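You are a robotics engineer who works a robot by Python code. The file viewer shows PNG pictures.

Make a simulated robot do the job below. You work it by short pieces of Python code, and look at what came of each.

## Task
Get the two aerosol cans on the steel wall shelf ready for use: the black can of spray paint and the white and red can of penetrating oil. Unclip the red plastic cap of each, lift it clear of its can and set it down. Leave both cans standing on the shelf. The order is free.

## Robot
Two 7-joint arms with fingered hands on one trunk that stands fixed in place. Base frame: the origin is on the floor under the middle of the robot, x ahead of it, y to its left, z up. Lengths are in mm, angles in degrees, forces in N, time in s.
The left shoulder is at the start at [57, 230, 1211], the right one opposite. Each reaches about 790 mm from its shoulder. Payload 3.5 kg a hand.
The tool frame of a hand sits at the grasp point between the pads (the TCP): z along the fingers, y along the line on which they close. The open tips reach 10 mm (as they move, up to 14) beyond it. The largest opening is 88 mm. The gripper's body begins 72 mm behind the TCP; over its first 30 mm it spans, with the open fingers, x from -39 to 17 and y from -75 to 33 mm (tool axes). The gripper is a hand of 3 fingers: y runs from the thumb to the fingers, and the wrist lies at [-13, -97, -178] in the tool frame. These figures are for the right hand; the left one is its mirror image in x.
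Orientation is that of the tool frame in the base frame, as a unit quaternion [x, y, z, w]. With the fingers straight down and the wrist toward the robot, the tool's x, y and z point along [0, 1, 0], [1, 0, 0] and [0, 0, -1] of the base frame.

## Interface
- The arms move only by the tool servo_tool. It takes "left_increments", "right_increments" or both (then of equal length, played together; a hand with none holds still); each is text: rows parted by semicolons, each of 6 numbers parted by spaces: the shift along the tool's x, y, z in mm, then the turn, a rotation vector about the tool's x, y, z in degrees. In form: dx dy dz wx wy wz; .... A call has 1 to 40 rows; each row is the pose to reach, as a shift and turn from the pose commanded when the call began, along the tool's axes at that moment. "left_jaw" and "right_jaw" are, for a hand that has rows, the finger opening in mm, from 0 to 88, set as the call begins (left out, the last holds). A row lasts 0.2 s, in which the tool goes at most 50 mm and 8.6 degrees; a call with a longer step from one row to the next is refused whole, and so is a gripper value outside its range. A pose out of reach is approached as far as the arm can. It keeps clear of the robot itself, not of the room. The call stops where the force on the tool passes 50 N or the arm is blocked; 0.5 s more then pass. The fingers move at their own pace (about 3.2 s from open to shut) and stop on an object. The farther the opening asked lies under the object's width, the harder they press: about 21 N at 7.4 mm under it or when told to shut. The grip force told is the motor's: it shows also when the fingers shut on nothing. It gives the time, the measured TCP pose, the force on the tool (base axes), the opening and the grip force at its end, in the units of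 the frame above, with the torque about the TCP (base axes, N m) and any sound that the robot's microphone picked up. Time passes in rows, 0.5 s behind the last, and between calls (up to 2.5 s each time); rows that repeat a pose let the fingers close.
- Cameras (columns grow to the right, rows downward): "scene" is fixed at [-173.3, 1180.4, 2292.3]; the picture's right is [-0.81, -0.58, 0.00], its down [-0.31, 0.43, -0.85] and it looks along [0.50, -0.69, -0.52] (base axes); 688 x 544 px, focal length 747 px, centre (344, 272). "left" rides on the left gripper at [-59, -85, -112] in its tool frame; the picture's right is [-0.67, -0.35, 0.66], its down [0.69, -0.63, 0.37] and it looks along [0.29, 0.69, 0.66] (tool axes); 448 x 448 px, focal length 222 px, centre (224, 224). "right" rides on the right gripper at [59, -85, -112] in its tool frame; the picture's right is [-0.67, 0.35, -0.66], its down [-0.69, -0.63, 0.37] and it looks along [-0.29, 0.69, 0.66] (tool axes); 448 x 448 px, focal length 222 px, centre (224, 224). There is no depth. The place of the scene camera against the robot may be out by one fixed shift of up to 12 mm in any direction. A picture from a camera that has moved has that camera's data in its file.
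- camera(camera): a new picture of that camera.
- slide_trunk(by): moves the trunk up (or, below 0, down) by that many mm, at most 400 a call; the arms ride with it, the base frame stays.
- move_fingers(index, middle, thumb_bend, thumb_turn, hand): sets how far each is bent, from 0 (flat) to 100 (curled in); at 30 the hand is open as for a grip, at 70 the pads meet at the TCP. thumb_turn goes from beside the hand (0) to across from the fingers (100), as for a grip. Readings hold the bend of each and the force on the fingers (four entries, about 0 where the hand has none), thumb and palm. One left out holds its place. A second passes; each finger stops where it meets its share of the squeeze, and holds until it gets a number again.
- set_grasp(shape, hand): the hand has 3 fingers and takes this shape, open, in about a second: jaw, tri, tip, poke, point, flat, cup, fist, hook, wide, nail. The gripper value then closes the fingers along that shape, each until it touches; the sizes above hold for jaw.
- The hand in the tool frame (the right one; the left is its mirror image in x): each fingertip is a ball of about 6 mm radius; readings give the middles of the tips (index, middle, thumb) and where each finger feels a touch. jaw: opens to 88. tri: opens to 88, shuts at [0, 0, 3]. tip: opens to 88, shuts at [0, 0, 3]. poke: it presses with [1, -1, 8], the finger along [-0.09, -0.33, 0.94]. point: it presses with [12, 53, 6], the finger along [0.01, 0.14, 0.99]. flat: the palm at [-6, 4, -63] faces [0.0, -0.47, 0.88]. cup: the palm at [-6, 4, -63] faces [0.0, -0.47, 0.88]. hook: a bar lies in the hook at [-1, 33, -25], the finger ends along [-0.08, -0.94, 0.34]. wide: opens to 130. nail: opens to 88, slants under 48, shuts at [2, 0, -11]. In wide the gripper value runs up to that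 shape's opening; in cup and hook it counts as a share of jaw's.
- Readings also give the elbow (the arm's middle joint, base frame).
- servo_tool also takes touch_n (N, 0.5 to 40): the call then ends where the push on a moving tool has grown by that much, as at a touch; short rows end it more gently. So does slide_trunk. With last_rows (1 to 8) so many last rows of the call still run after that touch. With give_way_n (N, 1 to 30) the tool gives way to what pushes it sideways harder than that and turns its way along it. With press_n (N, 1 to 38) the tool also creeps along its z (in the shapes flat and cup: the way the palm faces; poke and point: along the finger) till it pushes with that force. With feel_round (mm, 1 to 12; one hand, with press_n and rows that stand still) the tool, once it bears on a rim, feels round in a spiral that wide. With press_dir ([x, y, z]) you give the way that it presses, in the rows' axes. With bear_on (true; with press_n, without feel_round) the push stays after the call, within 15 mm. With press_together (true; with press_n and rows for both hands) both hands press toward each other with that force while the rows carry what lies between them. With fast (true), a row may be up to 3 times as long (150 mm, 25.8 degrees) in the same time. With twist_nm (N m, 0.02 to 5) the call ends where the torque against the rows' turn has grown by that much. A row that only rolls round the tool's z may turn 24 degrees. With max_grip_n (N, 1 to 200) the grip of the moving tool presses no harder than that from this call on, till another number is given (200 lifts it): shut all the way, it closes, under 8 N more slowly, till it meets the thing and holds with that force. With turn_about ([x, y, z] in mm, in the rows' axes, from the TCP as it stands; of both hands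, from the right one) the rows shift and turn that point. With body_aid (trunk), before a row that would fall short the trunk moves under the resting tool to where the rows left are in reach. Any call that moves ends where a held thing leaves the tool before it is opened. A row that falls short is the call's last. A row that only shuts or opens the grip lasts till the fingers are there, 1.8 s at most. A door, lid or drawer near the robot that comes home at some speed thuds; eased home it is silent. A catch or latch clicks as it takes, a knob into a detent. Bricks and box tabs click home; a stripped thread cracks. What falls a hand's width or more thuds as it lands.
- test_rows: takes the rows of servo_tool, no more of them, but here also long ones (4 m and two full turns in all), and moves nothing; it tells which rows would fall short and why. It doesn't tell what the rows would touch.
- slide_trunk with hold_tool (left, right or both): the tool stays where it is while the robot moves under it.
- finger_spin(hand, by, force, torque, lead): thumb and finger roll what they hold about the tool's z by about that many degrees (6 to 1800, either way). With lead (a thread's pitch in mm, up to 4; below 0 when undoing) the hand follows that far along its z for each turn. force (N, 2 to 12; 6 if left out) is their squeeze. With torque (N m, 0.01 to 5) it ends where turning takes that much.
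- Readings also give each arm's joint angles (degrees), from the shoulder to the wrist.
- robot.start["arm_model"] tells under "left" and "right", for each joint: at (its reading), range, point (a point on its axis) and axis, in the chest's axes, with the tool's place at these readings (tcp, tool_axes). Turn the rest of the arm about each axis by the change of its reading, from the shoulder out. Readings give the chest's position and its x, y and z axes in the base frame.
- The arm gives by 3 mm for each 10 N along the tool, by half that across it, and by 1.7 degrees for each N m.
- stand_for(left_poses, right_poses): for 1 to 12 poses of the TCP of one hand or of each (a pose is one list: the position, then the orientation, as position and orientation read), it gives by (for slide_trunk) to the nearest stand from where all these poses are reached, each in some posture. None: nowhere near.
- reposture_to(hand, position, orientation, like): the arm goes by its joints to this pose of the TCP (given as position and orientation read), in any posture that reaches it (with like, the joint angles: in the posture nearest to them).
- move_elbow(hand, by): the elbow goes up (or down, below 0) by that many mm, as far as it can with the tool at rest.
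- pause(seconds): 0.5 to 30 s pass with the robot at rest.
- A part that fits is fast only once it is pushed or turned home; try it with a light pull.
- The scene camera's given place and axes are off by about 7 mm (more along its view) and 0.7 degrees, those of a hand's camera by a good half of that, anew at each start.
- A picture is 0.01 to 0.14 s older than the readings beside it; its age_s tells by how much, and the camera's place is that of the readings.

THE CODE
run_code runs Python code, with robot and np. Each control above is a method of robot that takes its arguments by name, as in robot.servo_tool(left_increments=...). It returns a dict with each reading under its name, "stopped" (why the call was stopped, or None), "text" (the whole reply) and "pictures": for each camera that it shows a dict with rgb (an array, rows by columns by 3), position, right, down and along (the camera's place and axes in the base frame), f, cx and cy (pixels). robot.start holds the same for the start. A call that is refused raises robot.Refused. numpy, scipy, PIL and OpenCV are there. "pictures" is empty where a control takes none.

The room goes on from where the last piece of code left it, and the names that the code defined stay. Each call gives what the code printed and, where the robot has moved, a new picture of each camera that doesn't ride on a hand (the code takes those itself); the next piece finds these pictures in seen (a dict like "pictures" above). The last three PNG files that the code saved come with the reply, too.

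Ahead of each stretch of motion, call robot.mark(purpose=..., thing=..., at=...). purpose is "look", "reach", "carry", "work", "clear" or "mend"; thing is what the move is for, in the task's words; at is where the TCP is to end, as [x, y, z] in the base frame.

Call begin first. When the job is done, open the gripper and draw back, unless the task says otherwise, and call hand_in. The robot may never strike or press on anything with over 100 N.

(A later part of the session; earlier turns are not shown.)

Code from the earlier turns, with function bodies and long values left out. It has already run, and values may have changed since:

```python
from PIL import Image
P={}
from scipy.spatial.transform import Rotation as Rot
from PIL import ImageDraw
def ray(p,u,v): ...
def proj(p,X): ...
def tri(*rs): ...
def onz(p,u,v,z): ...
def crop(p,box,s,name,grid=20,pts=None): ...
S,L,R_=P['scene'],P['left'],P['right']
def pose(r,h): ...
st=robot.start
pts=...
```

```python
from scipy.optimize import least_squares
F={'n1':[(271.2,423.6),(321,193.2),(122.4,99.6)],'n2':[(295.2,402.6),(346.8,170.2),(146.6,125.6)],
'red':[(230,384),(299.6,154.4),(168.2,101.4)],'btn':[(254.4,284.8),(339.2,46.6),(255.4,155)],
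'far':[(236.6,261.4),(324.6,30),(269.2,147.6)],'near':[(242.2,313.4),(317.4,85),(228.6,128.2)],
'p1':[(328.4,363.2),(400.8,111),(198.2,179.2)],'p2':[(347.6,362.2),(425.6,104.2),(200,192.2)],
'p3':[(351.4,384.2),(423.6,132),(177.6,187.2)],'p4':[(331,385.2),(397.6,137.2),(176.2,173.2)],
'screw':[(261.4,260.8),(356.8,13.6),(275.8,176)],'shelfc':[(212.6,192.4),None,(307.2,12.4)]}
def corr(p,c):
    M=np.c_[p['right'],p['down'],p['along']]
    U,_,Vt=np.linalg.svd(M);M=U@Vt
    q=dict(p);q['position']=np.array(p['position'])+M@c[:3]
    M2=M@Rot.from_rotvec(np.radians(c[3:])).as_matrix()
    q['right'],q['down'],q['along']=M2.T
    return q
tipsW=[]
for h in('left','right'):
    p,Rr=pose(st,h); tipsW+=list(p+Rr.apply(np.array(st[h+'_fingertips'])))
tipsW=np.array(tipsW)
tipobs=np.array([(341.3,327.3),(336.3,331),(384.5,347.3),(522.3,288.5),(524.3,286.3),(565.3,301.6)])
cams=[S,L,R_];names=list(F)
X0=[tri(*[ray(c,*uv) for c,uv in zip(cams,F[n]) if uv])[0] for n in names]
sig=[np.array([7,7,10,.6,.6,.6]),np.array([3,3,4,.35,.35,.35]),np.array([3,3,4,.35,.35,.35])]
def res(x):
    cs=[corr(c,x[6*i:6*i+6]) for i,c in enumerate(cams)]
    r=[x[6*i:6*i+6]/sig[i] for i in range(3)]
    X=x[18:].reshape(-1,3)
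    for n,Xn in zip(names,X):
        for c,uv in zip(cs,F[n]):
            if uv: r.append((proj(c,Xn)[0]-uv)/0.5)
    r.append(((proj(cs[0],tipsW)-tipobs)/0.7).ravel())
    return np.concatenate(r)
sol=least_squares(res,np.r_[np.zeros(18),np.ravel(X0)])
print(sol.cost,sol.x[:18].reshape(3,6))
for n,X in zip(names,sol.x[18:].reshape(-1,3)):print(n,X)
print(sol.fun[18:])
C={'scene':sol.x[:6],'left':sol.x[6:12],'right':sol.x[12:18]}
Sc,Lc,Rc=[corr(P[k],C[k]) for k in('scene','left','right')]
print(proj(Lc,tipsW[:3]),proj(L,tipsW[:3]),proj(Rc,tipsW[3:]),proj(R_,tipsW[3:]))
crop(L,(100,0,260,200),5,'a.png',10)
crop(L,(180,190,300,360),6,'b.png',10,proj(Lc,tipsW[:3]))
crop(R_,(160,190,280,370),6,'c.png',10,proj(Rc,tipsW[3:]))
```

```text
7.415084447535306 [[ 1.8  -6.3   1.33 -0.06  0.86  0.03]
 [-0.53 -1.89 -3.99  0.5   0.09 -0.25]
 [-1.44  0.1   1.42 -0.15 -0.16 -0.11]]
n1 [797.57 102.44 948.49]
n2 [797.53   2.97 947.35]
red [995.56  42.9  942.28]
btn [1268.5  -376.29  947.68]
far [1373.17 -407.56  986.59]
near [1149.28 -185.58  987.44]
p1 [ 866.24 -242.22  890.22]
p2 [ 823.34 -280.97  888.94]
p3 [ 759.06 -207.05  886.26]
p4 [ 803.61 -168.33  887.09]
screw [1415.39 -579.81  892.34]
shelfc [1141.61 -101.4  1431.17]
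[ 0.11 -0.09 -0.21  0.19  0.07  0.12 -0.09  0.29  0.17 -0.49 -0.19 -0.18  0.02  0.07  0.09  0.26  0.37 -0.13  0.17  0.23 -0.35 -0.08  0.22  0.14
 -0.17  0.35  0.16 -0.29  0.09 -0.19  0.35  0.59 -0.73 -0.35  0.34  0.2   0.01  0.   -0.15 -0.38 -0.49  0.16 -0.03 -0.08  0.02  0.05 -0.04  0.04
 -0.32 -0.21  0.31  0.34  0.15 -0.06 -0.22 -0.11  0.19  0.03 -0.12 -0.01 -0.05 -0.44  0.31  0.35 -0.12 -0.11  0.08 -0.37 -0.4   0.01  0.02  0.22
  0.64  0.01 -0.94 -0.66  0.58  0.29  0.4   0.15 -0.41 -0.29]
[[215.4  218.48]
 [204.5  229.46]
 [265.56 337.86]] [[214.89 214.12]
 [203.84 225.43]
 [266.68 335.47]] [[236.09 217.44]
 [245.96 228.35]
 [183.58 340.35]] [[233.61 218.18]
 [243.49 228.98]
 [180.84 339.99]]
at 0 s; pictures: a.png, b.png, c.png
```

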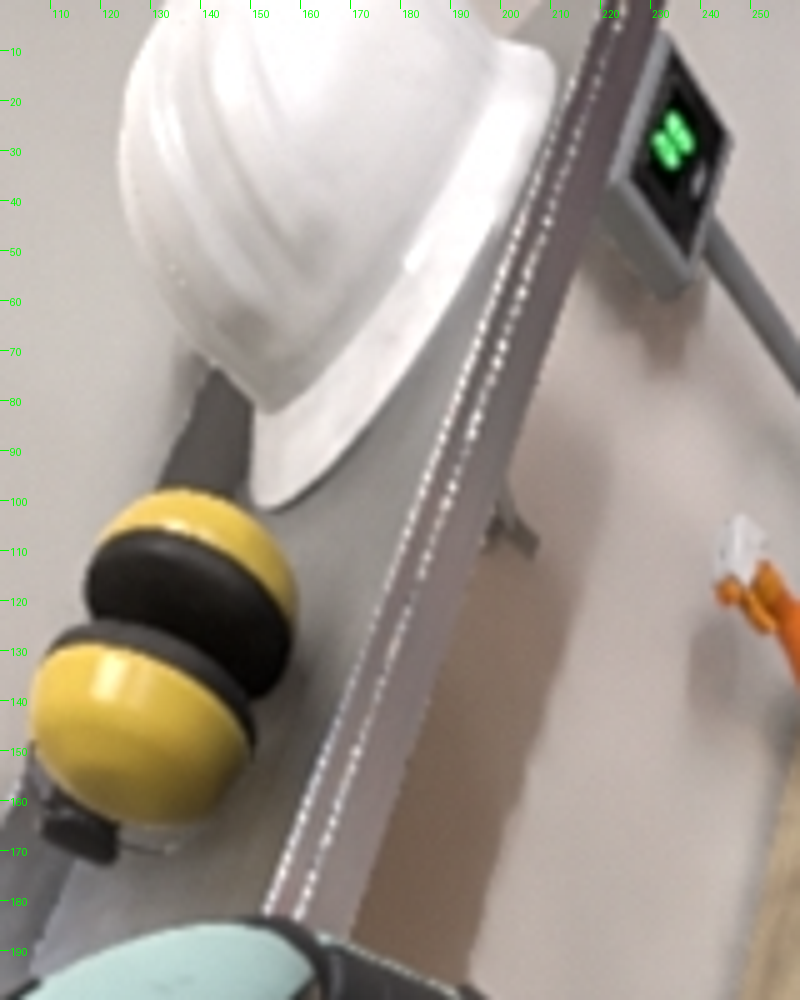

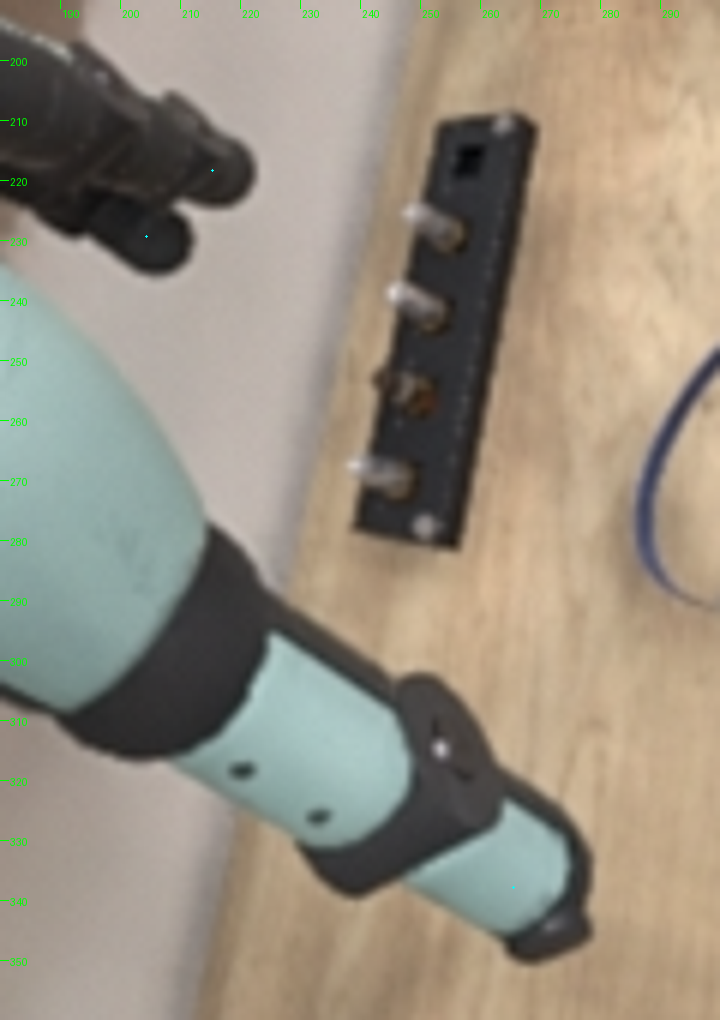

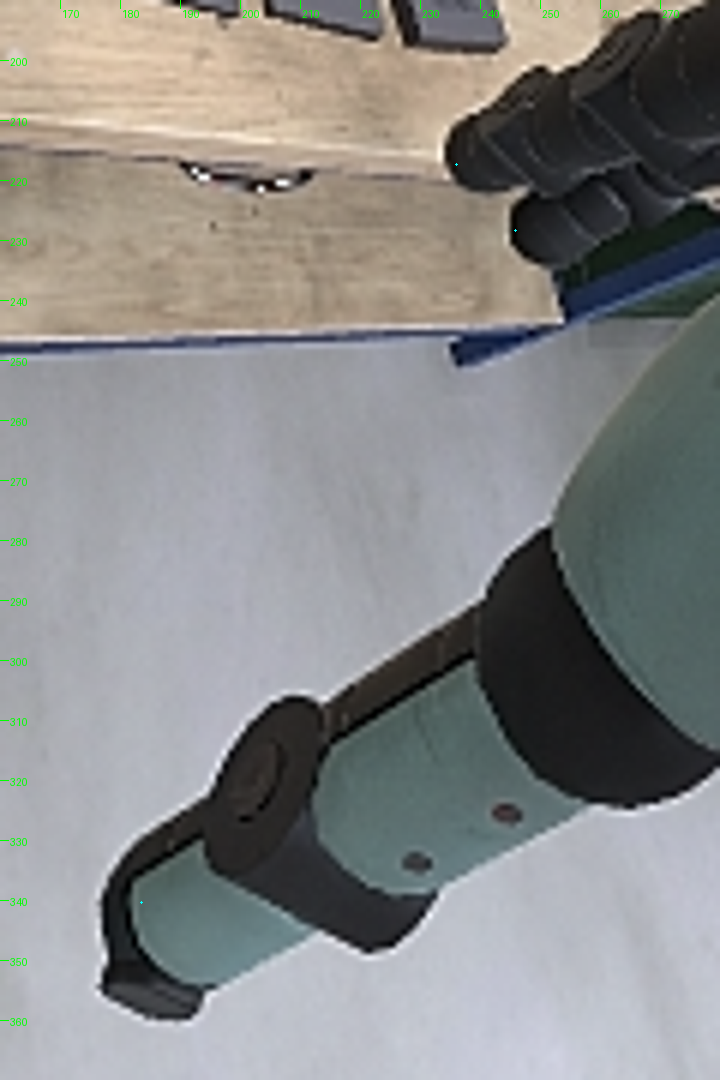

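```python
eL=[(153.4,182),(217.2,3),(189,82),(104,336)];eS=[(216.7,290),(227,466.7),(222.5,390)]
def linedist(c,A,B,uv):
    a,b=proj(c,[A,B]);d=(b-a)/np.linalg.norm(b-a);w=np.array(uv)-a
    return d[0]*w[1]-d[1]*w[0]
def res2(x):
    r=[res(x[:-1])]
    cs=[corr(c,x[6*i:6*i+6]) for i,c in enumerate(cams)]
    A=x[-4:-1];B=A+1000*np.array([np.cos(x[-1]),np.sin(x[-1]),0])
    r.append([linedist(cs[1],A,B,uv)/.5 for uv in eL[:3]]+[linedist(cs[0],A,B,uv)/.5 for uv in eS])
    r.append(((proj(cs[1],tipsW[:2])-[(216.2,218.3),(205.8,229.8)])/1.2).ravel())
    r.append(((proj(cs[2],tipsW[3:5])-[(240.2,215.6),(251,228.5)])/1.2).ravel())
    return np.concatenate(r)
sol2=least_squares(res2,np.r_[sol.x,2.35])
print(sol2.cost,sol2.x[:18].reshape(3,6),sol2.x[-4:-1],np.degrees(sol2.x[-1]),sol2.fun[-14:])
for n,X in zip(names,sol2.x[18:-1].reshape(-1,3)):print(n,X)
C={'scene':sol2.x[:6],'left':sol2.x[6:12],'right':sol2.x[12:18]}
Sc,Lc,Rc=[corr(P[k],C[k]) for k in('scene','left','right')]
zs=sol2.x[-2]
def circ(c,r,z,n=120):
    t=np.linspace(0,2*np.pi,n,endpoint=False);return np.c_[c[0]+r*np.cos(t),c[1]+r*np.sin(t),np.full(n,z)]
def dcirc(cam,c,r,z,uv):
    q=proj(cam,circ(c,r,z,720));d=np.linalg.norm(q-uv,axis=1);i=d.argmin()
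    t=q[(i+1)%720]-q[i-1];t/=np.linalg.norm(t);w=uv-q[i];return t[0]*w[1]-t[1]*w[0]
cv=lambda L_:[np.array([90+a/6,250+b/6]) for a,b in L_]
obs={'black':dict(base=cv([(545,790),(590,820),(640,829),(700,818),(745,793),(759,762)]),seam=cv([(512,406),(550,421),(600,424),(660,410),(712,380)]),top=cv([(471,222),(495,183),(545,157),(600,149),(660,156),(700,187)])),
'oil':dict(base=cv([(281,1150),(320,1186),(375,1196),(430,1187),(490,1150),(521,1100)]),seam=cv([(222,795),(260,820),(320,829),(400,812),(455,775)]),top=cv([(186,630),(210,577),(270,540),(340,528),(410,544),(443,585)]))}
cans={};pts=[]
for k,o in obs.items():
    def f(x): return [dcirc(Sc,x[:2],x[2],zs,u) for u in o['base']]+[dcirc(Sc,x[:2],x[2],x[3],u) for u in o['seam']]+[dcirc(Sc,x[:2],x[5],x[4],u) for u in o['top']]
    b=onz(Sc,*np.mean(o['base'],0),zs)
    s=least_squares(f,[b[0]+10,b[1]-10,31,zs+140,zs+190,30]);print(k,s.x,s.x[3:5]-zs,s.fun);cans[k]=s.x
    x=s.x
    for r,z in((x[2],zs),(x[2],x[3]),(x[5],x[4])):pts+=list(proj(Sc,circ(x,r,z,60)))
crop(S,(90,250,250,470),6,'a.png',20,pts)
```

```text
15.443064498934097 [[  1.52 -12.86   0.08  -0.33   0.86  -0.13]
 [ -1.4   -2.79  -3.72   0.23   0.12  -0.01]
 [ -4.4    0.85   1.91  -0.09  -0.33  -0.  ]] [1143.23  -98.74 1428.24] 134.96179279854408 [-1.18  1.76  0.54  1.15 -0.47  0.29  0.08  0.19 -0.33 -0.22  0.19  0.93 -0.62 -0.69]
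n1 [794.72 105.45 947.55]
n2 [794.66   6.13 946.24]
red [992.58  46.25 940.45]
btn [1265.83 -372.34  943.38]
far [1370.93 -403.79  981.57]
near [1146.63 -182.02  984.23]
p1 [ 862.93 -238.18  888.59]
p2 [ 820.03 -276.8   887.46]
p3 [ 755.84 -203.12  885.2 ]
p4 [ 800.37 -164.52  885.88]
screw [1412.78 -575.5   886.68]
shelfc [1143.23  -98.74 1428.24]
black [ 636.44  466.45   33.12 1574.57 1623.94   31.65] [146.32 195.7 ] [ 0.27 -0.33 -0.02  0.1   0.46 -0.55 -0.12  0.01  0.01 -0.18  0.34  0.06 -0.17  0.07 -0.03  0.13 -0.05]
oil [ 587.45  613.39   32.52 1555.16 1601.28   31.55] [126.92 173.03] [ 0.22  0.24  0.12  0.04 -0.47 -0.08 -0.35 -0.33 -0.15  0.16  0.62  0.17 -0.15  0.14  0.11 -0.15 -0.09]
at 0 s; pictures: a.png
```

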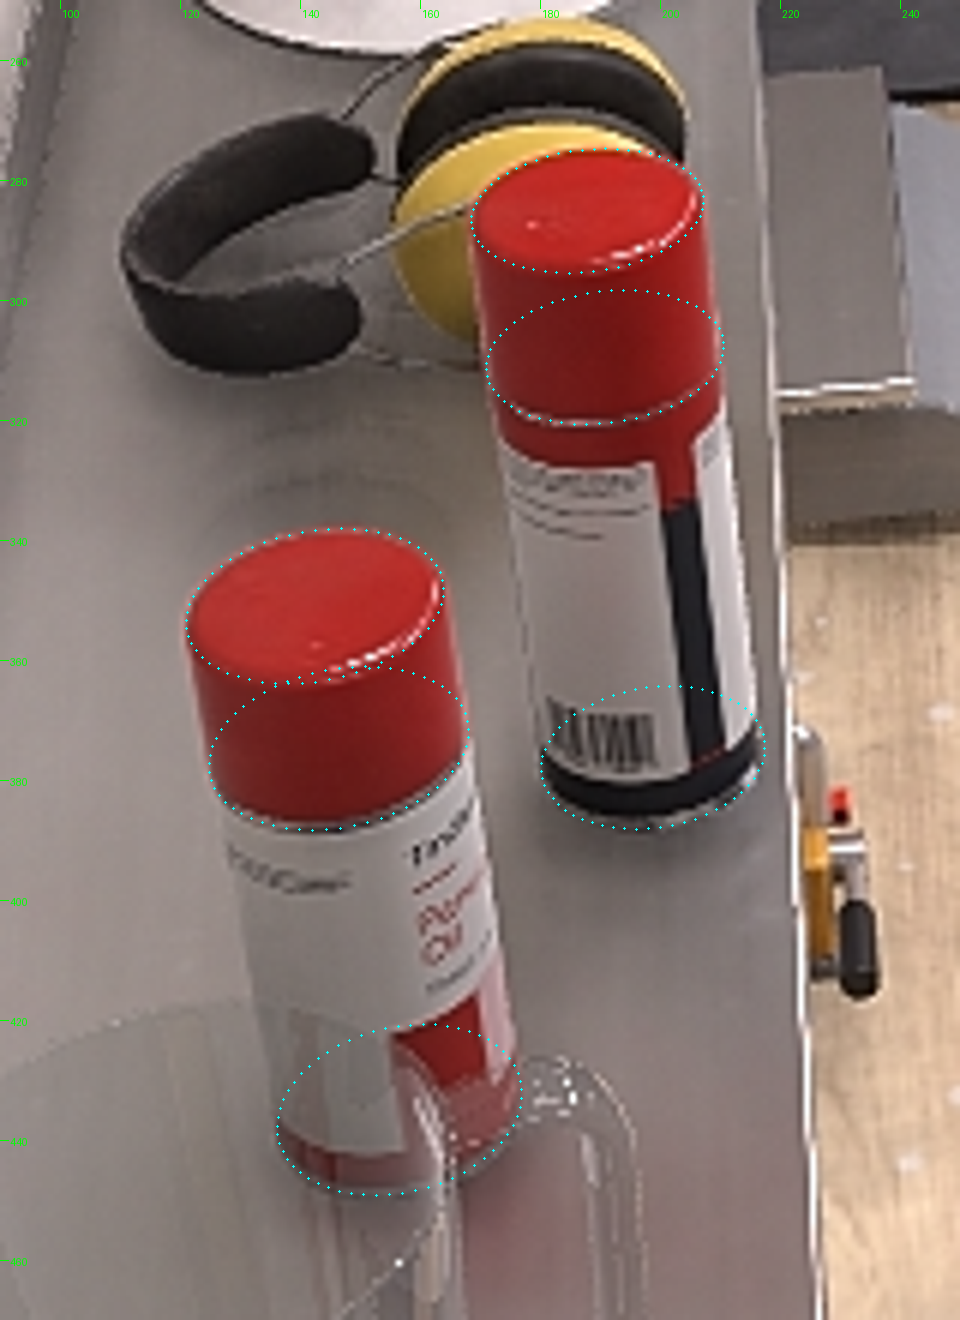

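```python
def sd(X): return np.array([(X[1]-X[0])/2**.5,(X[0]+X[1]-1044.5)/2**.5])
def xy(s,d): 
    a=d*2**.5+1044.5;b=s*2**.5;return np.array([(a-b)/2,(a+b)/2])
for n,uv,z in [('jug base far',(135,493),zs),('jug base right',(168,520),zs),('jug rim far',(125,417),zs+150),('jug rim right',(164,445),zs+150),('handle',(195,440),zs+135),('muff near',(175,305),zs+25),('band',(130,312),zs+10),('wall',(75,380),zs)]:
    X=onz(Sc,*uv,z);print(n,X,sd(X))
for k in cans:print(k,sd(cans[k]))
def ori(az,tilt):
    a,t=np.radians([az,tilt])
    z=np.array([np.cos(a)*np.cos(t),np.sin(a)*np.cos(t),-np.sin(t)]);y=np.array([-np.sin(a),np.cos(a),0])
    return Rot.from_matrix(np.c_[np.cross(y,z),y,z])
for az in(10,25,40):
  for tilt in(20,30,40,50):
    q=list(ori(az,tilt).as_quat())
    ps=[[636,466,1602]+q,[636,466,1675]+q,[587,613,1580]+q,[587,613,1650]+q,list(xy(-235,60))+[1455]+q,list(xy(90,45))+[1455]+q]
    r=robot.stand_for(left_poses=[[float(v) for v in p] for p in ps]);print(az,tilt,r['text'][:200])
q=list((ori(60,0)*Rot.from_rotvec([0,0,np.pi])).as_quat())
print(robot.stand_for(right_poses=[[636.,466.,1500.]+[float(v) for v in q]])['text'])
```

```text
jug base far [ 522.45  717.01 1428.24] [137.57 137.85]
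jug base right [ 445.76  723.29 1428.24] [196.25  88.07]
jug rim far [ 518.92  711.27 1578.24] [136.01 131.31]
jug rim right [ 435.23  717.22 1578.24] [199.4   76.33]
handle [ 420.35  676.45 1563.24] [181.09  36.98]
muff near [ 807.26  356.42 1453.24] [-318.79   84.27]
band [ 879.15  412.16 1438.24] [-330.21  174.52]
wall [ 807.62  603.4  1428.24] [-144.4   259.17]
black [-120.2    41.29]
oil [ 18.34 110.54]
10 20 by: None
10 30 by: None
10 40 by: None
10 50 by: None
25 20 by: None
25 30 by: None
25 40 by: None
25 50 by: None
40 20 by: None
40 30 by: None
40 40 by: None
40 50 by: None
by: None
at 0 s; pictures: scene
```

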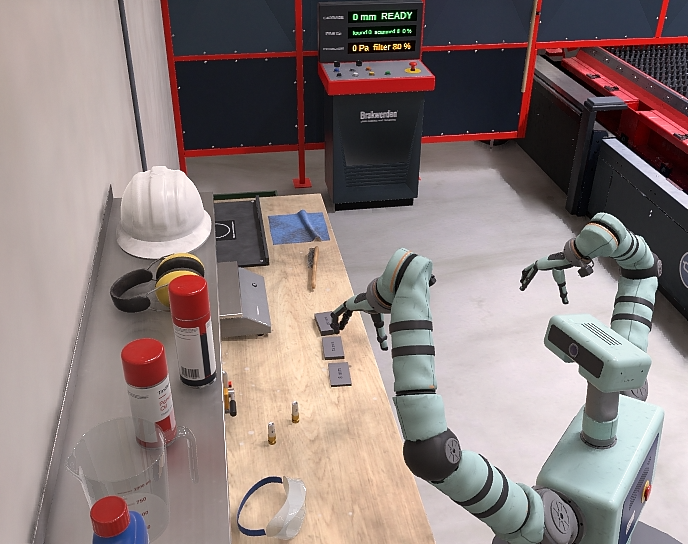

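```python
AM=st['arm_model']
def fk(h,q,chest):
    m=AM[h];cp,cA=chest
    Rm=np.eye(3);t=np.zeros(3);pts=[]
    for i in range(7):
        p=np.array(m['point'][i]);a=np.array(m['axis'][i]);a/=np.linalg.norm(a)
        pts.append(Rm@p+t)
        Ri=Rot.from_rotvec(a*np.radians(q[i]-m['at'][i])).as_matrix()
        t=t+Rm@(p-Ri@p);Rm=Rm@Ri
    tcp=Rm@np.array(m['tcp'])+t;Rt=Rm@np.array(m['tool_axes']).T
    W=np.array(cA).T
    return cp+W@tcp,W@Rt,cp+np.array(pts)@W.T
ch0=(np.array(st['chest position']),np.array(st['chest axes']))
print(fk('left',st['left_joint angles'],ch0))
def sf(ps,h='left'):
    r=robot.stand_for(**{h+'_poses':[[float(v) for v in list(p)+list(R.as_quat())] for p,R in ps]});return r.get('by')
for name,p in (('black',[636,466,1602]),('black up',[636,466,1665]),('oil',[587,613,1580]),('oil up',[587,613,1640])):
    print(name)
    for tilt in(-10,0,10,20,30,40,50):
        print(tilt,[sf([(p,ori(az,tilt))]) for az in(-20,-5,10,25,40)])
```

```text
(array([ 434.62,  238.67, 1466.07]), array([[ 0.,  1.,  0.],
       [ 1., -0., -0.],
       [-0.,  0., -1.]]), array([[  41.39,  171.9 , 1177.51],
       [  56.68,  228.6 , 1210.38],
       [  97.3 ,  281.68, 1271.2 ],
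       [ 200.8 ,  382.13, 1427.66],
       [ 250.7 ,  356.87, 1505.56],
       [ 337.74,  251.48, 1643.79],
       [ 370.82,  251.47, 1599.89]]))
black
-10 [100.0, 100.0, 100.0, 100.0, None]
0 [100.0, 100.0, 100.0, None, None]
10 [100.0, 100.0, 100.0, None, None]
20 [None, None, None, None, None]
30 [None, None, None, None, None]
40 [None, None, None, None, None]
50 [None, None, None, None, None]
black up
-10 [100.0, 100.0, 100.0, None, None]
0 [None, 100.0, None, None, None]
10 [None, None, None, None, None]
20 [None, None, None, None, None]
30 [None, None, None, None, None]
40 [None, None, None, None, None]
50 [None, None, None, None, None]
oil
-10 [100.0, 100.0, 100.0, 100.0, None]
0 [None, 100.0, 100.0, 100.0, None]
10 [None, 100.0, 100.0, None, None]
20 [None, None, None, None, None]
30 [None, None, None, None, None]
40 [None, None, None, None, None]
50 [None, None, None, None, None]
oil up
-10 [None, 100.0, 100.0, None, None]
0 [None, None, None, None, None]
10 [None, None, None, None, None]
20 [None, None, None, None, None]
30 [None, None, None, None, None]
40 [None, None, None, None, None]
50 [None, None, None, None, None]
at 0 s; pictures: scene
```

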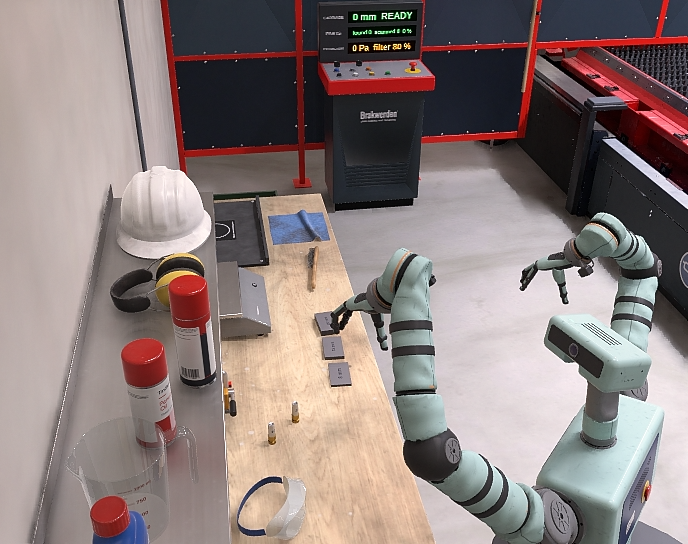

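```python
def ik(h,p,R,chest,q0,margin=3,w=0.02):
    rg=np.array(AM[h]['range']);Rm=R.as_matrix()
    def f(q):
        t,Rt,_=fk(h,q,chest)
        return np.r_[t-p,200*Rot.from_matrix(Rt@Rm.T).as_rotvec(),w*(q-q0)]
    s=least_squares(f,np.clip(q0,rg[:,0]+margin+.1,rg[:,1]-margin-.1),bounds=(rg[:,0]+margin,rg[:,1]-margin),max_nfev=60)
    return s.x,np.linalg.norm(s.fun[:6])
def rows_for(p0,R0,poses):
    out=[]
    for p,R in poses:
        out.append(' '.join('%.3f'%v for v in np.r_[R0.inv().apply(np.array(p)-p0),(R0.inv()*R).as_rotvec(degrees=True)]))
    return '; '.join(out)
p0,R0=pose(st,'left')
for az,tilt in((10,0),(10,20),(10,30),(25,20)):
    r=robot.test_rows(left_increments=rows_for(p0,R0,[([636,466,1602],ori(az,tilt))]));print(az,tilt,r['text'])
for up in(100,190):
    sh=np.array([56.7,228.6,1210.4+up])
    for name,p in (('black',[636,466,1602]),('black up',[636,466,1665]),('oil',[587,613,1580]),('oil up',[587,613,1640]),('set1',list(xy(-235,60))+[1455]),('set2',list(xy(60,45))+[1455])):
        print(up,name)
        for tilt in(0,10,20,30):
            print('  ',tilt,[round(np.linalg.norm(p+ori(az,tilt).apply([13,-97,-178])-sh)) for az in(-20,-5,10,25,40)])
```

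```text
10 0 every row is in reach
left fingertips at the last pose, as now bent (base frame): [[627.0, 516.0, 1608.0], [628.0, 517.0, 1594.0], [643.0, 418.0, 1603.0]]
10 20 left hand would fall short: row 1 (row 1: the arm is stretched; short by 41.0 mm and 14.0 degrees; the last pose is in reach with the trunk moved by 150.0 mm; with body_aid the robot looks for a place from which the rows are in reach)
left fingertips at the last pose, as now bent (base frame): [[629.0, 516.0, 1607.0], [625.0, 516.0, 1593.0], [643.0, 418.0, 1603.0]]
10 30 left hand would fall short: row 1 (row 1: the arm is stretched; short by 80.0 mm and 27.0 degrees; the last pose is in reach with the trunk moved by 150.0 mm; with body_aid the robot looks for a place from which the rows are in reach)
left fingertips at the last pose, as now bent (base frame): [[629.0, 516.0, 1606.0], [623.0, 516.0, 1593.0], [643.0, 418.0, 1602.0]]
25 20 left hand would fall short: row 1 (row 1: the arm is stretched; short by 53.0 mm and 20.0 degrees; the last pose is in reach with the trunk moved by 150.0 mm; with body_aid the robot looks for a place from which the rows are in reach)
left fingertips at the last pose, as now bent (base frame): [[616.0, 513.0, 1607.0], [612.0, 512.0, 1593.0], [656.0, 422.0, 1603.0]]
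100 black
   0 [514, 507, 517, 542, 579]
   10 [532, 525, 535, 559, 595]
   20 [553, 548, 557, 581, 615]
   30 [577, 574, 584, 607, 639]
100 black up
   0 [551, 544, 553, 577, 612]
   10 [571, 564, 573, 596, 630]
   20 [594, 589, 598, 620, 652]
   30 [619, 616, 626, 647, 678]
100 oil
   0 [548, 526, 520, 532, 559]
   10 [563, 542, 537, 548, 574]
   20 [581, 562, 558, 569, 595]
   30 [601, 585, 583, 595, 620]
100 oil up
   0 [578, 558, 552, 563, 589]
   10 [596, 576, 571, 582, 606]
   20 [616, 598, 594, 605, 629]
   30 [638, 623, 621, 632, 655]
100 set1
   0 [511, 514, 534, 569, 615]
   10 [520, 523, 543, 578, 622]
   20 [535, 538, 558, 592, 635]
   30 [554, 559, 579, 612, 653]
100 set2
   0 [443, 415, 404, 414, 441]
   10 [453, 426, 416, 425, 452]
   20 [467, 442, 433, 443, 469]
   30 [482, 461, 456, 466, 491]
190 black
   0 [471, 464, 474, 502, 542]
   10 [485, 477, 488, 515, 553]
   20 [503, 497, 507, 533, 571]
   30 [524, 520, 532, 557, 592]
190 black up
   0 [500, 493, 503, 529, 567]
   10 [516, 509, 519, 545, 581]
   20 [537, 531, 541, 566, 601]
   30 [560, 557, 567, 591, 624]
190 oil
   0 [512, 488, 482, 495, 524]
   10 [523, 500, 494, 506, 535]
   20 [537, 517, 512, 524, 552]
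   30 [554, 537, 534, 547, 574]
190 oil up
   0 [534, 512, 506, 518, 546]
   10 [548, 527, 521, 533, 560]
   20 [565, 546, 541, 553, 579]
   30 [585, 568, 566, 578, 603]
190 set1
   0 [496, 498, 519, 555, 602]
   10 [500, 502, 523, 559, 605]
   20 [510, 513, 534, 569, 614]
   30 [525, 530, 551, 585, 628]
190 set2
   0 [425, 396, 385, 394, 423]
   10 [429, 400, 390, 399, 428]
   20 [437, 410, 401, 412, 439]
   30 [448, 425, 419, 430, 457]
at 0 s; pictures: scene
```

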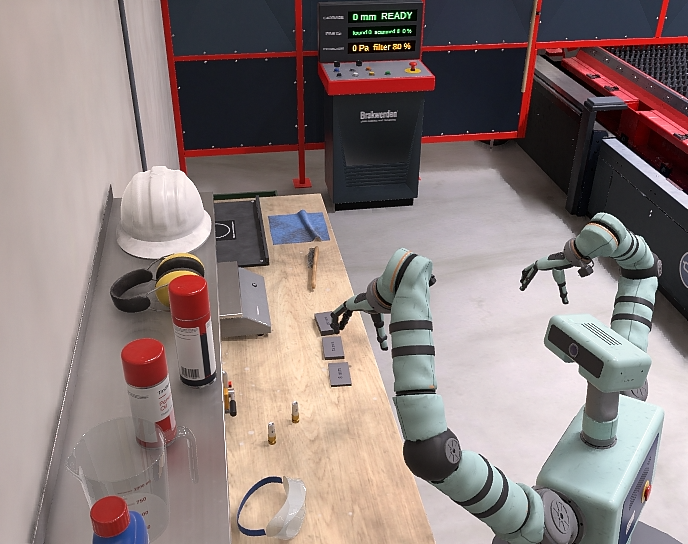

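```python
robot.mark(purpose="reach",thing="red cap of the black can of spray paint",at=[636,466,1602])
r=robot.slide_trunk(by=190);print(r['text']);last=r
```

```text
clock: 2.9
left_position: [436.8, 240.2, 1653.7]
left_orientation: [0.707, 0.707, -0.001, -0.001]
left_contact_force: [0.7, 0.4, 0.9]
left_ft_torque: [-0.01, 0.01, 0.02]
left_grip_width: 87.6
left_grip_force: 0.0
left_shape: jaw
left_bend: [30.0, 30.0, 30.0, 97.0]
left_finger forces: [0.0, 0.0, 0.1, 0.0, 0.0, 0.1]
left_fingertips: [[-5.4, 49.2, 2.5], [8.7, 49.8, 2.7], [0.6, -49.9, 0.9]]
left_joint angles: [137.4, 63.7, -81.6, 62.8, 147.7, -127.6, 75.9]
left_elbow: [177.5, 368.8, 1629.5]
right_position: [262.8, -239.3, 1561.2]
right_orientation: [0.707, 0.707, 0.001, 0.0]
right_contact_force: [0.2, -0.2, -0.3]
right_ft_torque: [0.0, 0.01, -0.01]
right_grip_width: 87.5
right_grip_force: 0.1
right_shape: jaw
right_bend: [30.0, 30.0, 30.0, 97.0]
right_finger forces: [0.0, 0.0, 0.1, 0.0, 0.0, 0.0]
right_fingertips: [[5.1, 49.0, 1.8], [-8.4, 50.1, 3.0], [0.1, -49.4, 1.1]]
right_joint angles: [133.0, 90.6, -63.3, 115.4, -115.7, 136.3, -170.9]
right_elbow: [98.0, -473.5, 1571.3]
trunk travel left (down, up): [-447.0, 8.0]
chest position: [-28.3, 0.1, 1372.6]
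chest axes: [[1.0, 0.0, -0.0016], [0.0, 1.0, 0.0001], [0.0016, -0.0001, 1.0]]
at 3 s; pictures: scene
```

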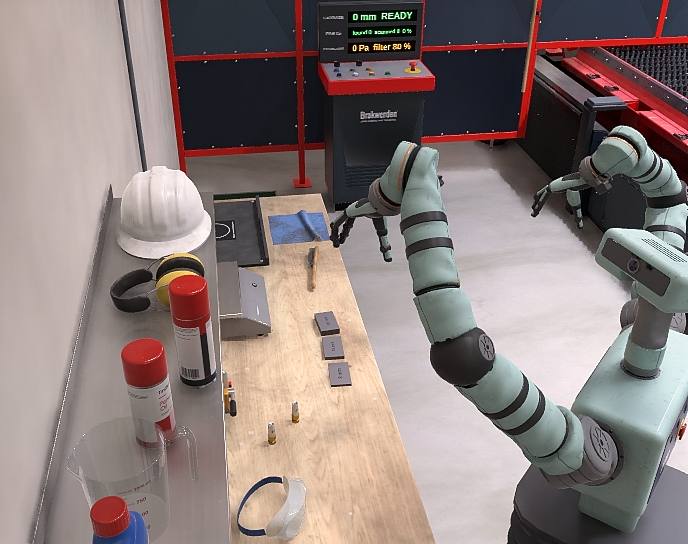

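```python
def chest(r): return (np.array(r['chest position']),np.array(r['chest axes']))
P2={c:robot.camera(camera=c)['pictures'][c] for c in('scene','left','right')};r2=last
crop(P2['left'],(0,0,448,448),2,'a.png',20);crop(P2['right'],(0,0,448,448),2,'b.png',20)
p0,R0=pose(last,'left')
sh=fk('left',last['left_joint angles'],chest(last))[2][1];print(sh)
for az,az2,tilt in((5,12,10),(5,12,15),(5,12,20)):
    seq=[([536,455,1610],ori(az,tilt)),([636,466,1602],ori(az,tilt)),([636,466,1660],ori(az,tilt)),(list(xy(-230,55))+[1600],ori(-10,tilt)),(list(xy(-230,55))+[1455],ori(-10,tilt)),([500,590,1600],ori(az2,tilt)),([587,613,1580],ori(az2,tilt)),([587,613,1640],ori(az2,tilt)),(list(xy(80,45))+[1455],ori(az2,tilt))]
    print([round(np.linalg.norm(p+R.apply([13,-97,-178])-sh)) for p,R in seq])
    print(tilt,robot.test_rows(left_increments=rows_for(p0,R0,seq))['text'])
```

```text
[  22.93  230.5  1406.53]
[425, 508, 535, 561, 524, 449, 518, 543, 411]
10 every row is in reach
left fingertips at the last pose, as now bent (base frame): [[489.0, 659.0, 1462.0], [488.0, 659.0, 1448.0], [508.0, 562.0, 1457.0]]
[435, 517, 545, 569, 528, 458, 526, 552, 416]
15 every row is in reach
left fingertips at the last pose, as now bent (base frame): [[490.0, 659.0, 1462.0], [487.0, 659.0, 1448.0], [508.0, 562.0, 1457.0]]
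[446, 527, 556, 578, 534, 468, 535, 562, 422]
20 every row is in reach
left fingertips at the last pose, as now bent (base frame): [[490.0, 659.0, 1461.0], [486.0, 659.0, 1448.0], [508.0, 562.0, 1457.0]]
at 3 s; pictures: scene, a.png, b.png
```

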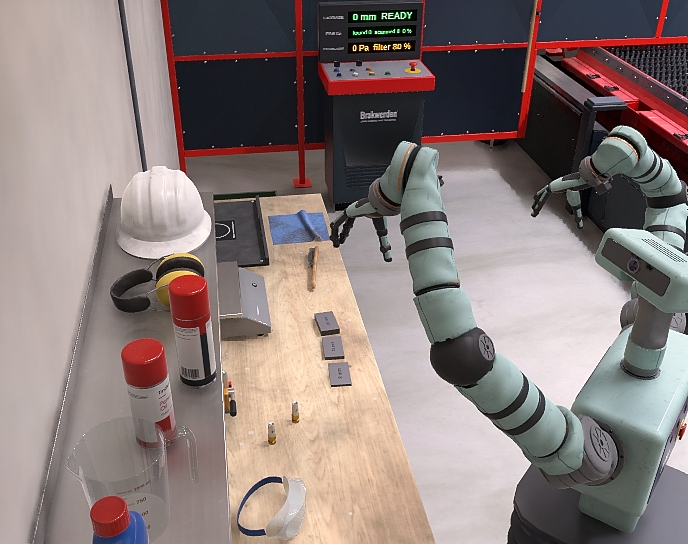

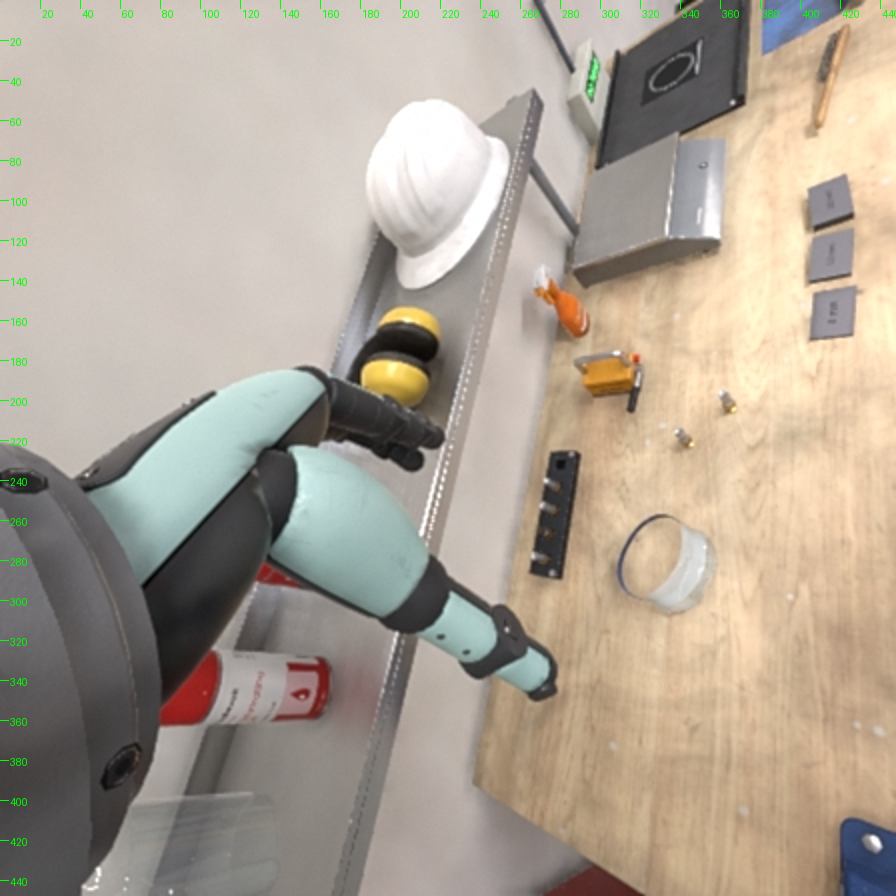

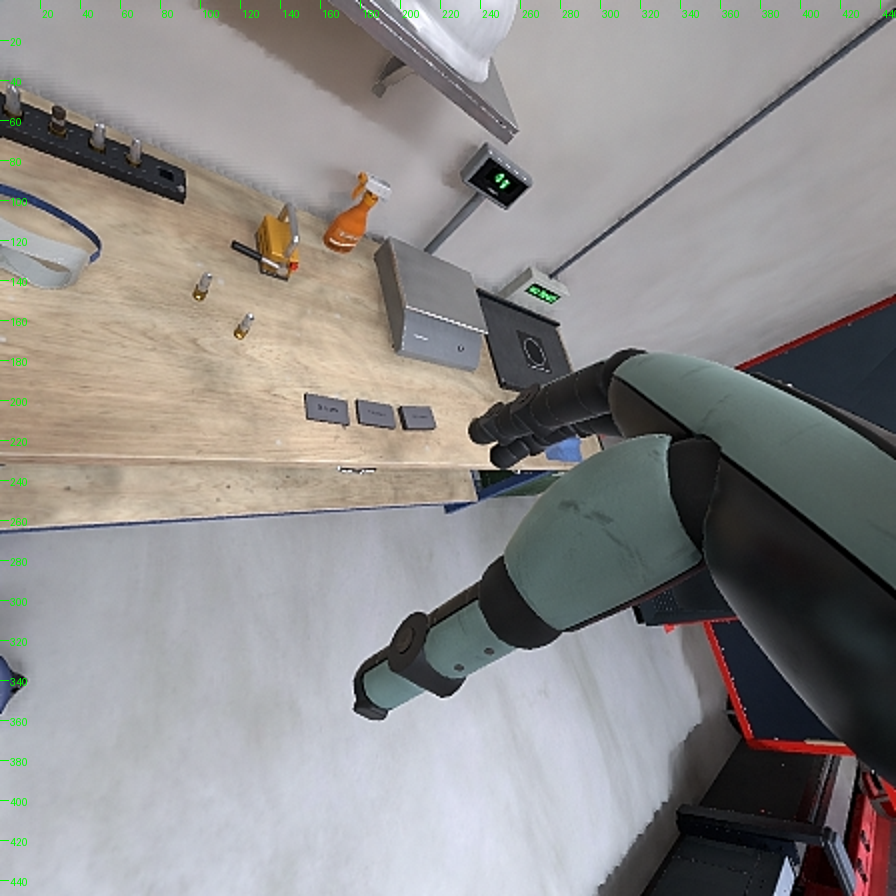

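```python
from scipy.spatial.transform import Slerp
from scipy.ndimage import gaussian_filter1d
def plan(p0,R0,wps,v=30,w=7,smooth=0.06,ease=True):
    ps=[np.array(p0,float)]+[np.array(p,float) for p,_ in wps];Rs=[R0]+[R for _,R in wps]
    c=[max(np.linalg.norm(ps[i+1]-ps[i])/v,np.degrees((Rs[i].inv()*Rs[i+1]).magnitude())/w,1e-3) for i in range(len(wps))]
    T=np.r_[0,np.cumsum(c)];N=400;t=np.linspace(0,T[-1],N)
    X=np.c_[[np.interp(t,T,[p[k] for p in ps]) for k in range(3)]].T
    if len(wps)>1 and smooth:
        E=np.r_[2*X[0]-X[:0:-1],X,2*X[-1]-X[-2::-1]];X=gaussian_filter1d(E,smooth*N,axis=0)[N-1:2*N-1]
    sl=Slerp(T,Rot.concatenate(Rs))
    n=max(1,int(np.ceil(T[-1])))
    while True:
        sp=np.array([min(1,(i+1)/2.5,(n-i)/3) for i in range(n)]) if ease else np.ones(n)
        if sp.sum()>=T[-1]-1e-9:break
        n+=1
    u=np.minimum(np.cumsum(sp)/sp.sum()*T[-1],T[-1])
    return [(np.array([np.interp(ui,t,X[:,k]) for k in range(3)]),sl(ui)) for ui in u]
def show(r,h='left'):
    print('t',r['clock'],'stop',r['stopped'],*[f"{k}={r[h+'_'+k]}" for k in('position','contact_force','ft_torque','grip_width','grip_force','finger forces')])
    known=('clock','left_','right_','trunk','chest')
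    for l in r['text'].split('\n'):
        if not l.startswith(known) or 'mean' in l or 'touch' in l: print('   ',l)
def go(wps,h='left',v=30,w=7,jaw=None,smooth=0.06,ease=True,hold=0,test=True,**kw):
    global last
    p0,R0=pose(last,h);pl=plan(p0,R0,wps,v,w,smooth,ease);pl+=[pl[-1]]*hold
    a={h+'_increments':rows_for(p0,R0,pl)}
    if test:
        t=robot.test_rows(**a)['text']
        if 'every row is in reach' not in t: print('NOT MOVED',t);return None
    if jaw is not None:a[h+'_jaw']=jaw
    last=robot.servo_tool(**a,**kw);print(len(pl),'rows');show(last,h);return last
def canpts(cam):
    pts=[]
    for x in cans.values():
        for r,z in((x[2],zs),(x[2],x[3]),(x[5],x[4])):pts+=list(proj(cam,circ(x,r,z,60)))
    return pts
def snap(c): return robot.camera(camera=c)['pictures'][c]
RB=ori(5,15)
go([([545,458,1606],RB)])
P3={c:snap(c) for c in('scene','left')};r3=last
print(last['left_joint angles'],last['left_elbow'])
crop(P3['left'],(0,0,448,448),3,'a.png',20,canpts(corr(P3['left'],C['left'])))
crop(P2['left'],(60,260,220,400),6,'b.png',20,canpts(corr(P2['left'],C['left'])))
```

```text
19 rows
t 8.1 stop None position=[544.7, 458.1, 1607.1] contact_force=[-0.1, 0.0, 0.2] ft_torque=[0.01, -0.02, 0.01] grip_width=87.6 grip_force=0.0 finger forces=[0.0, 0.1, 0.0, 0.1, 0.1, 0.1]
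    left joints allow a turn about the tool's z of: [360.0, 0.0]
[81.6, 77.9, -35.5, 93.9, 66.8, -114.8, 172.0] [192.0, 478.1, 1463.1]
at 8 s; pictures: scene, a.png, b.png
```

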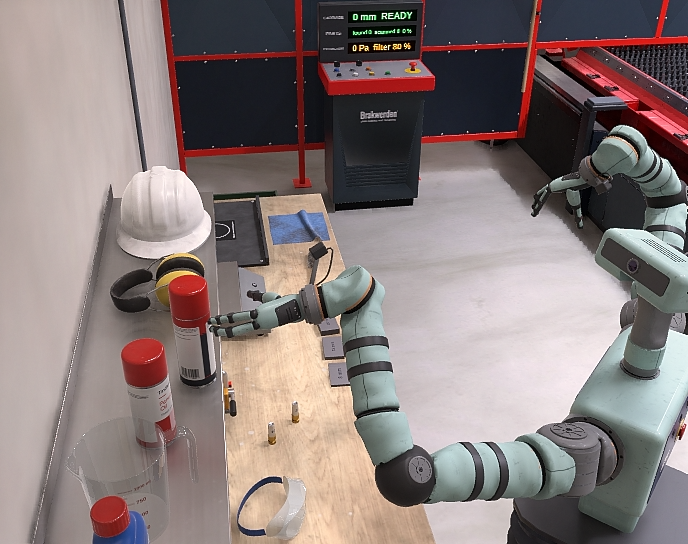

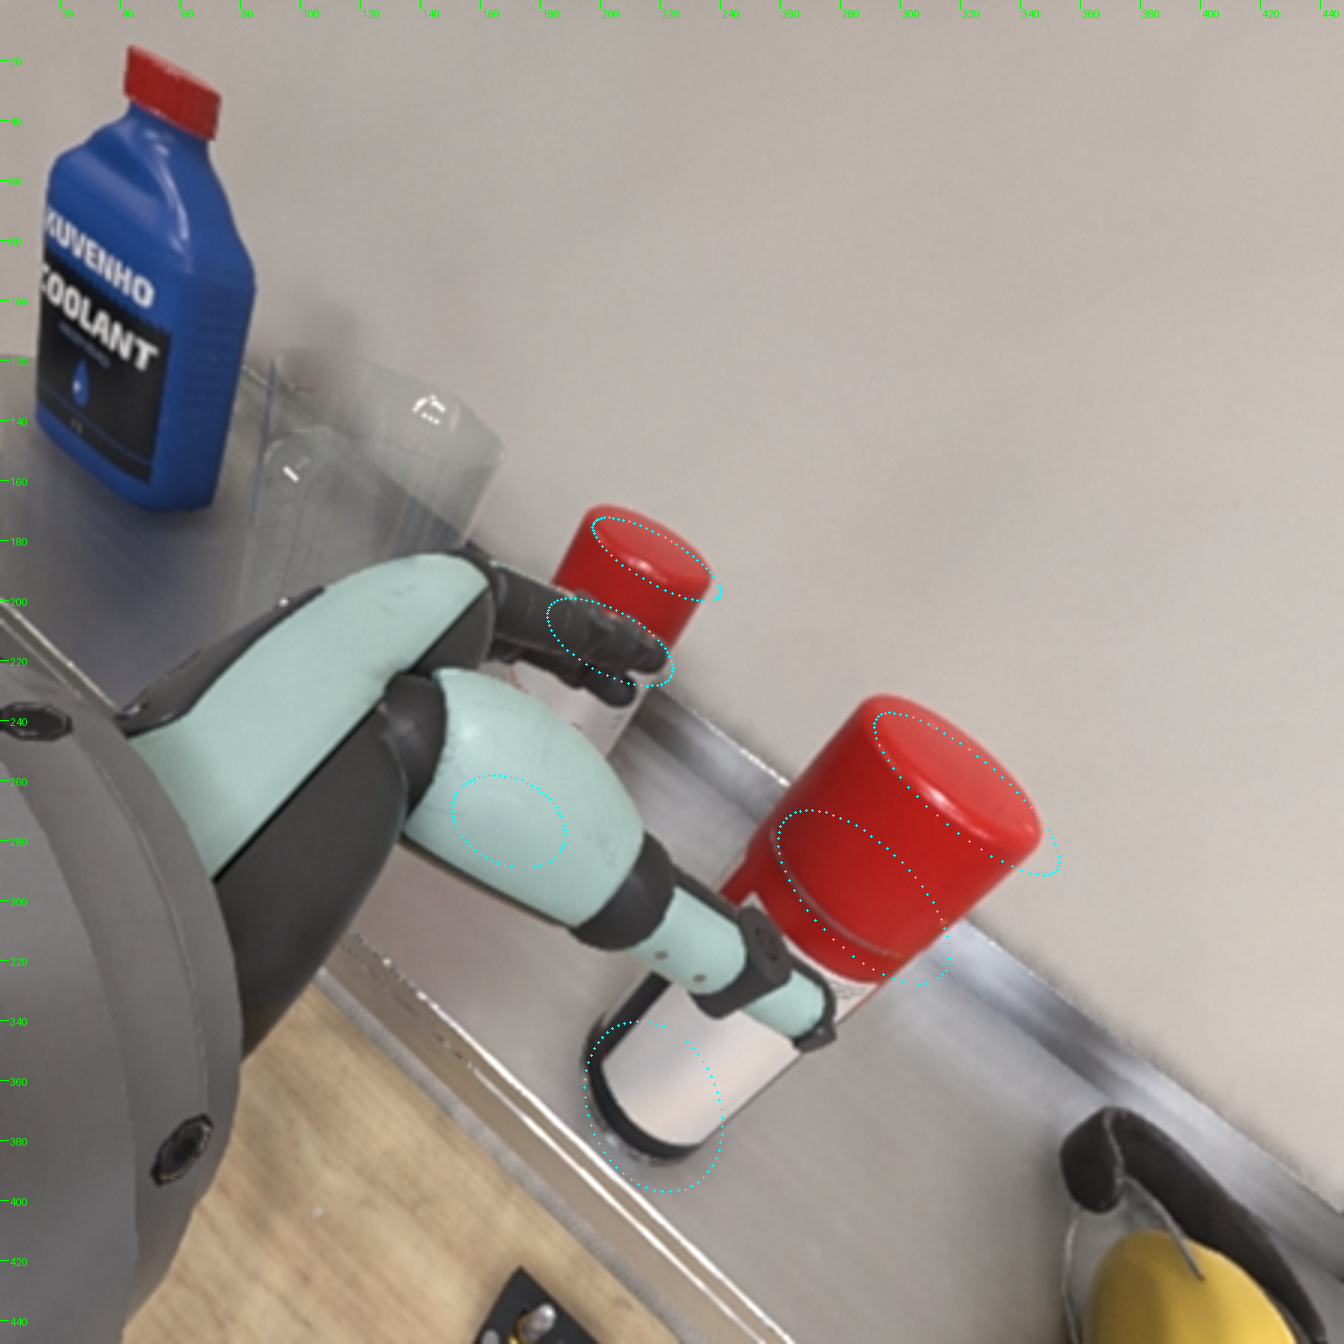

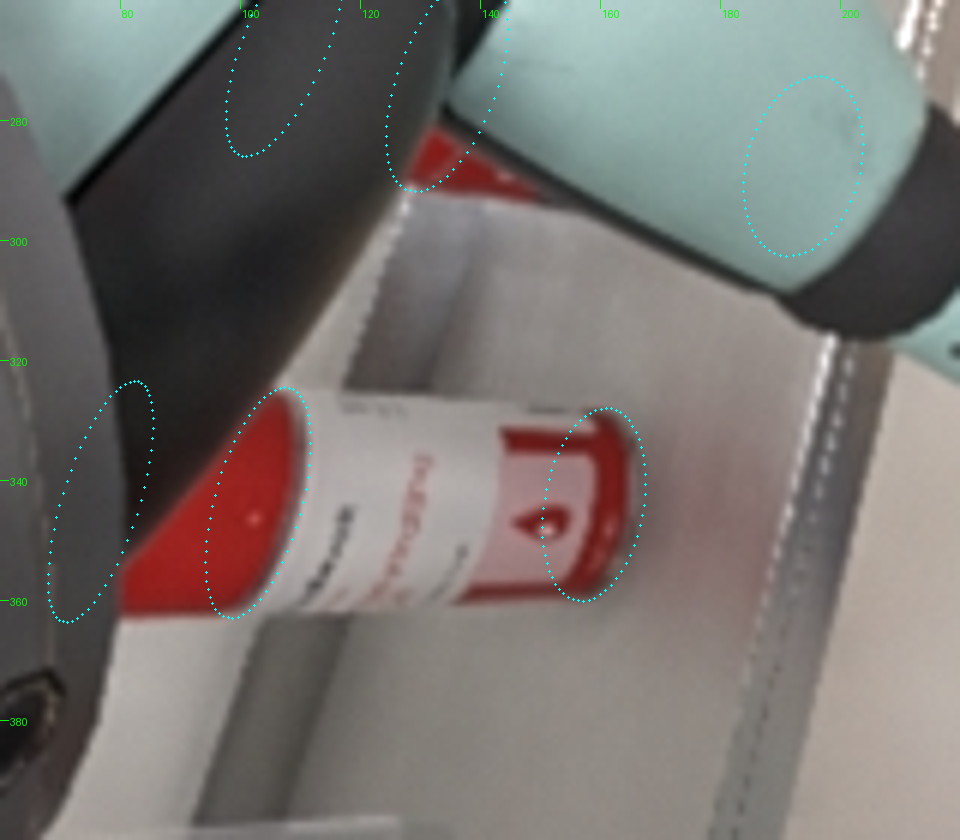

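```python
crop(P3['left'],(170,155,360,400),5,'a.png',10)
p,Rr=pose(r3,'left');T3=p+Rr.apply(np.array(r3['left_fingertips']))
crop(P3['scene'],(160,260,300,360),8,'b.png',10,proj(Sc,T3));print(proj(Sc,T3))
```

```text
[[211.98 321.65]
 [214.17 329.53]
 [251.15 295.13]]
at 8 s; pictures: a.png, b.png
```

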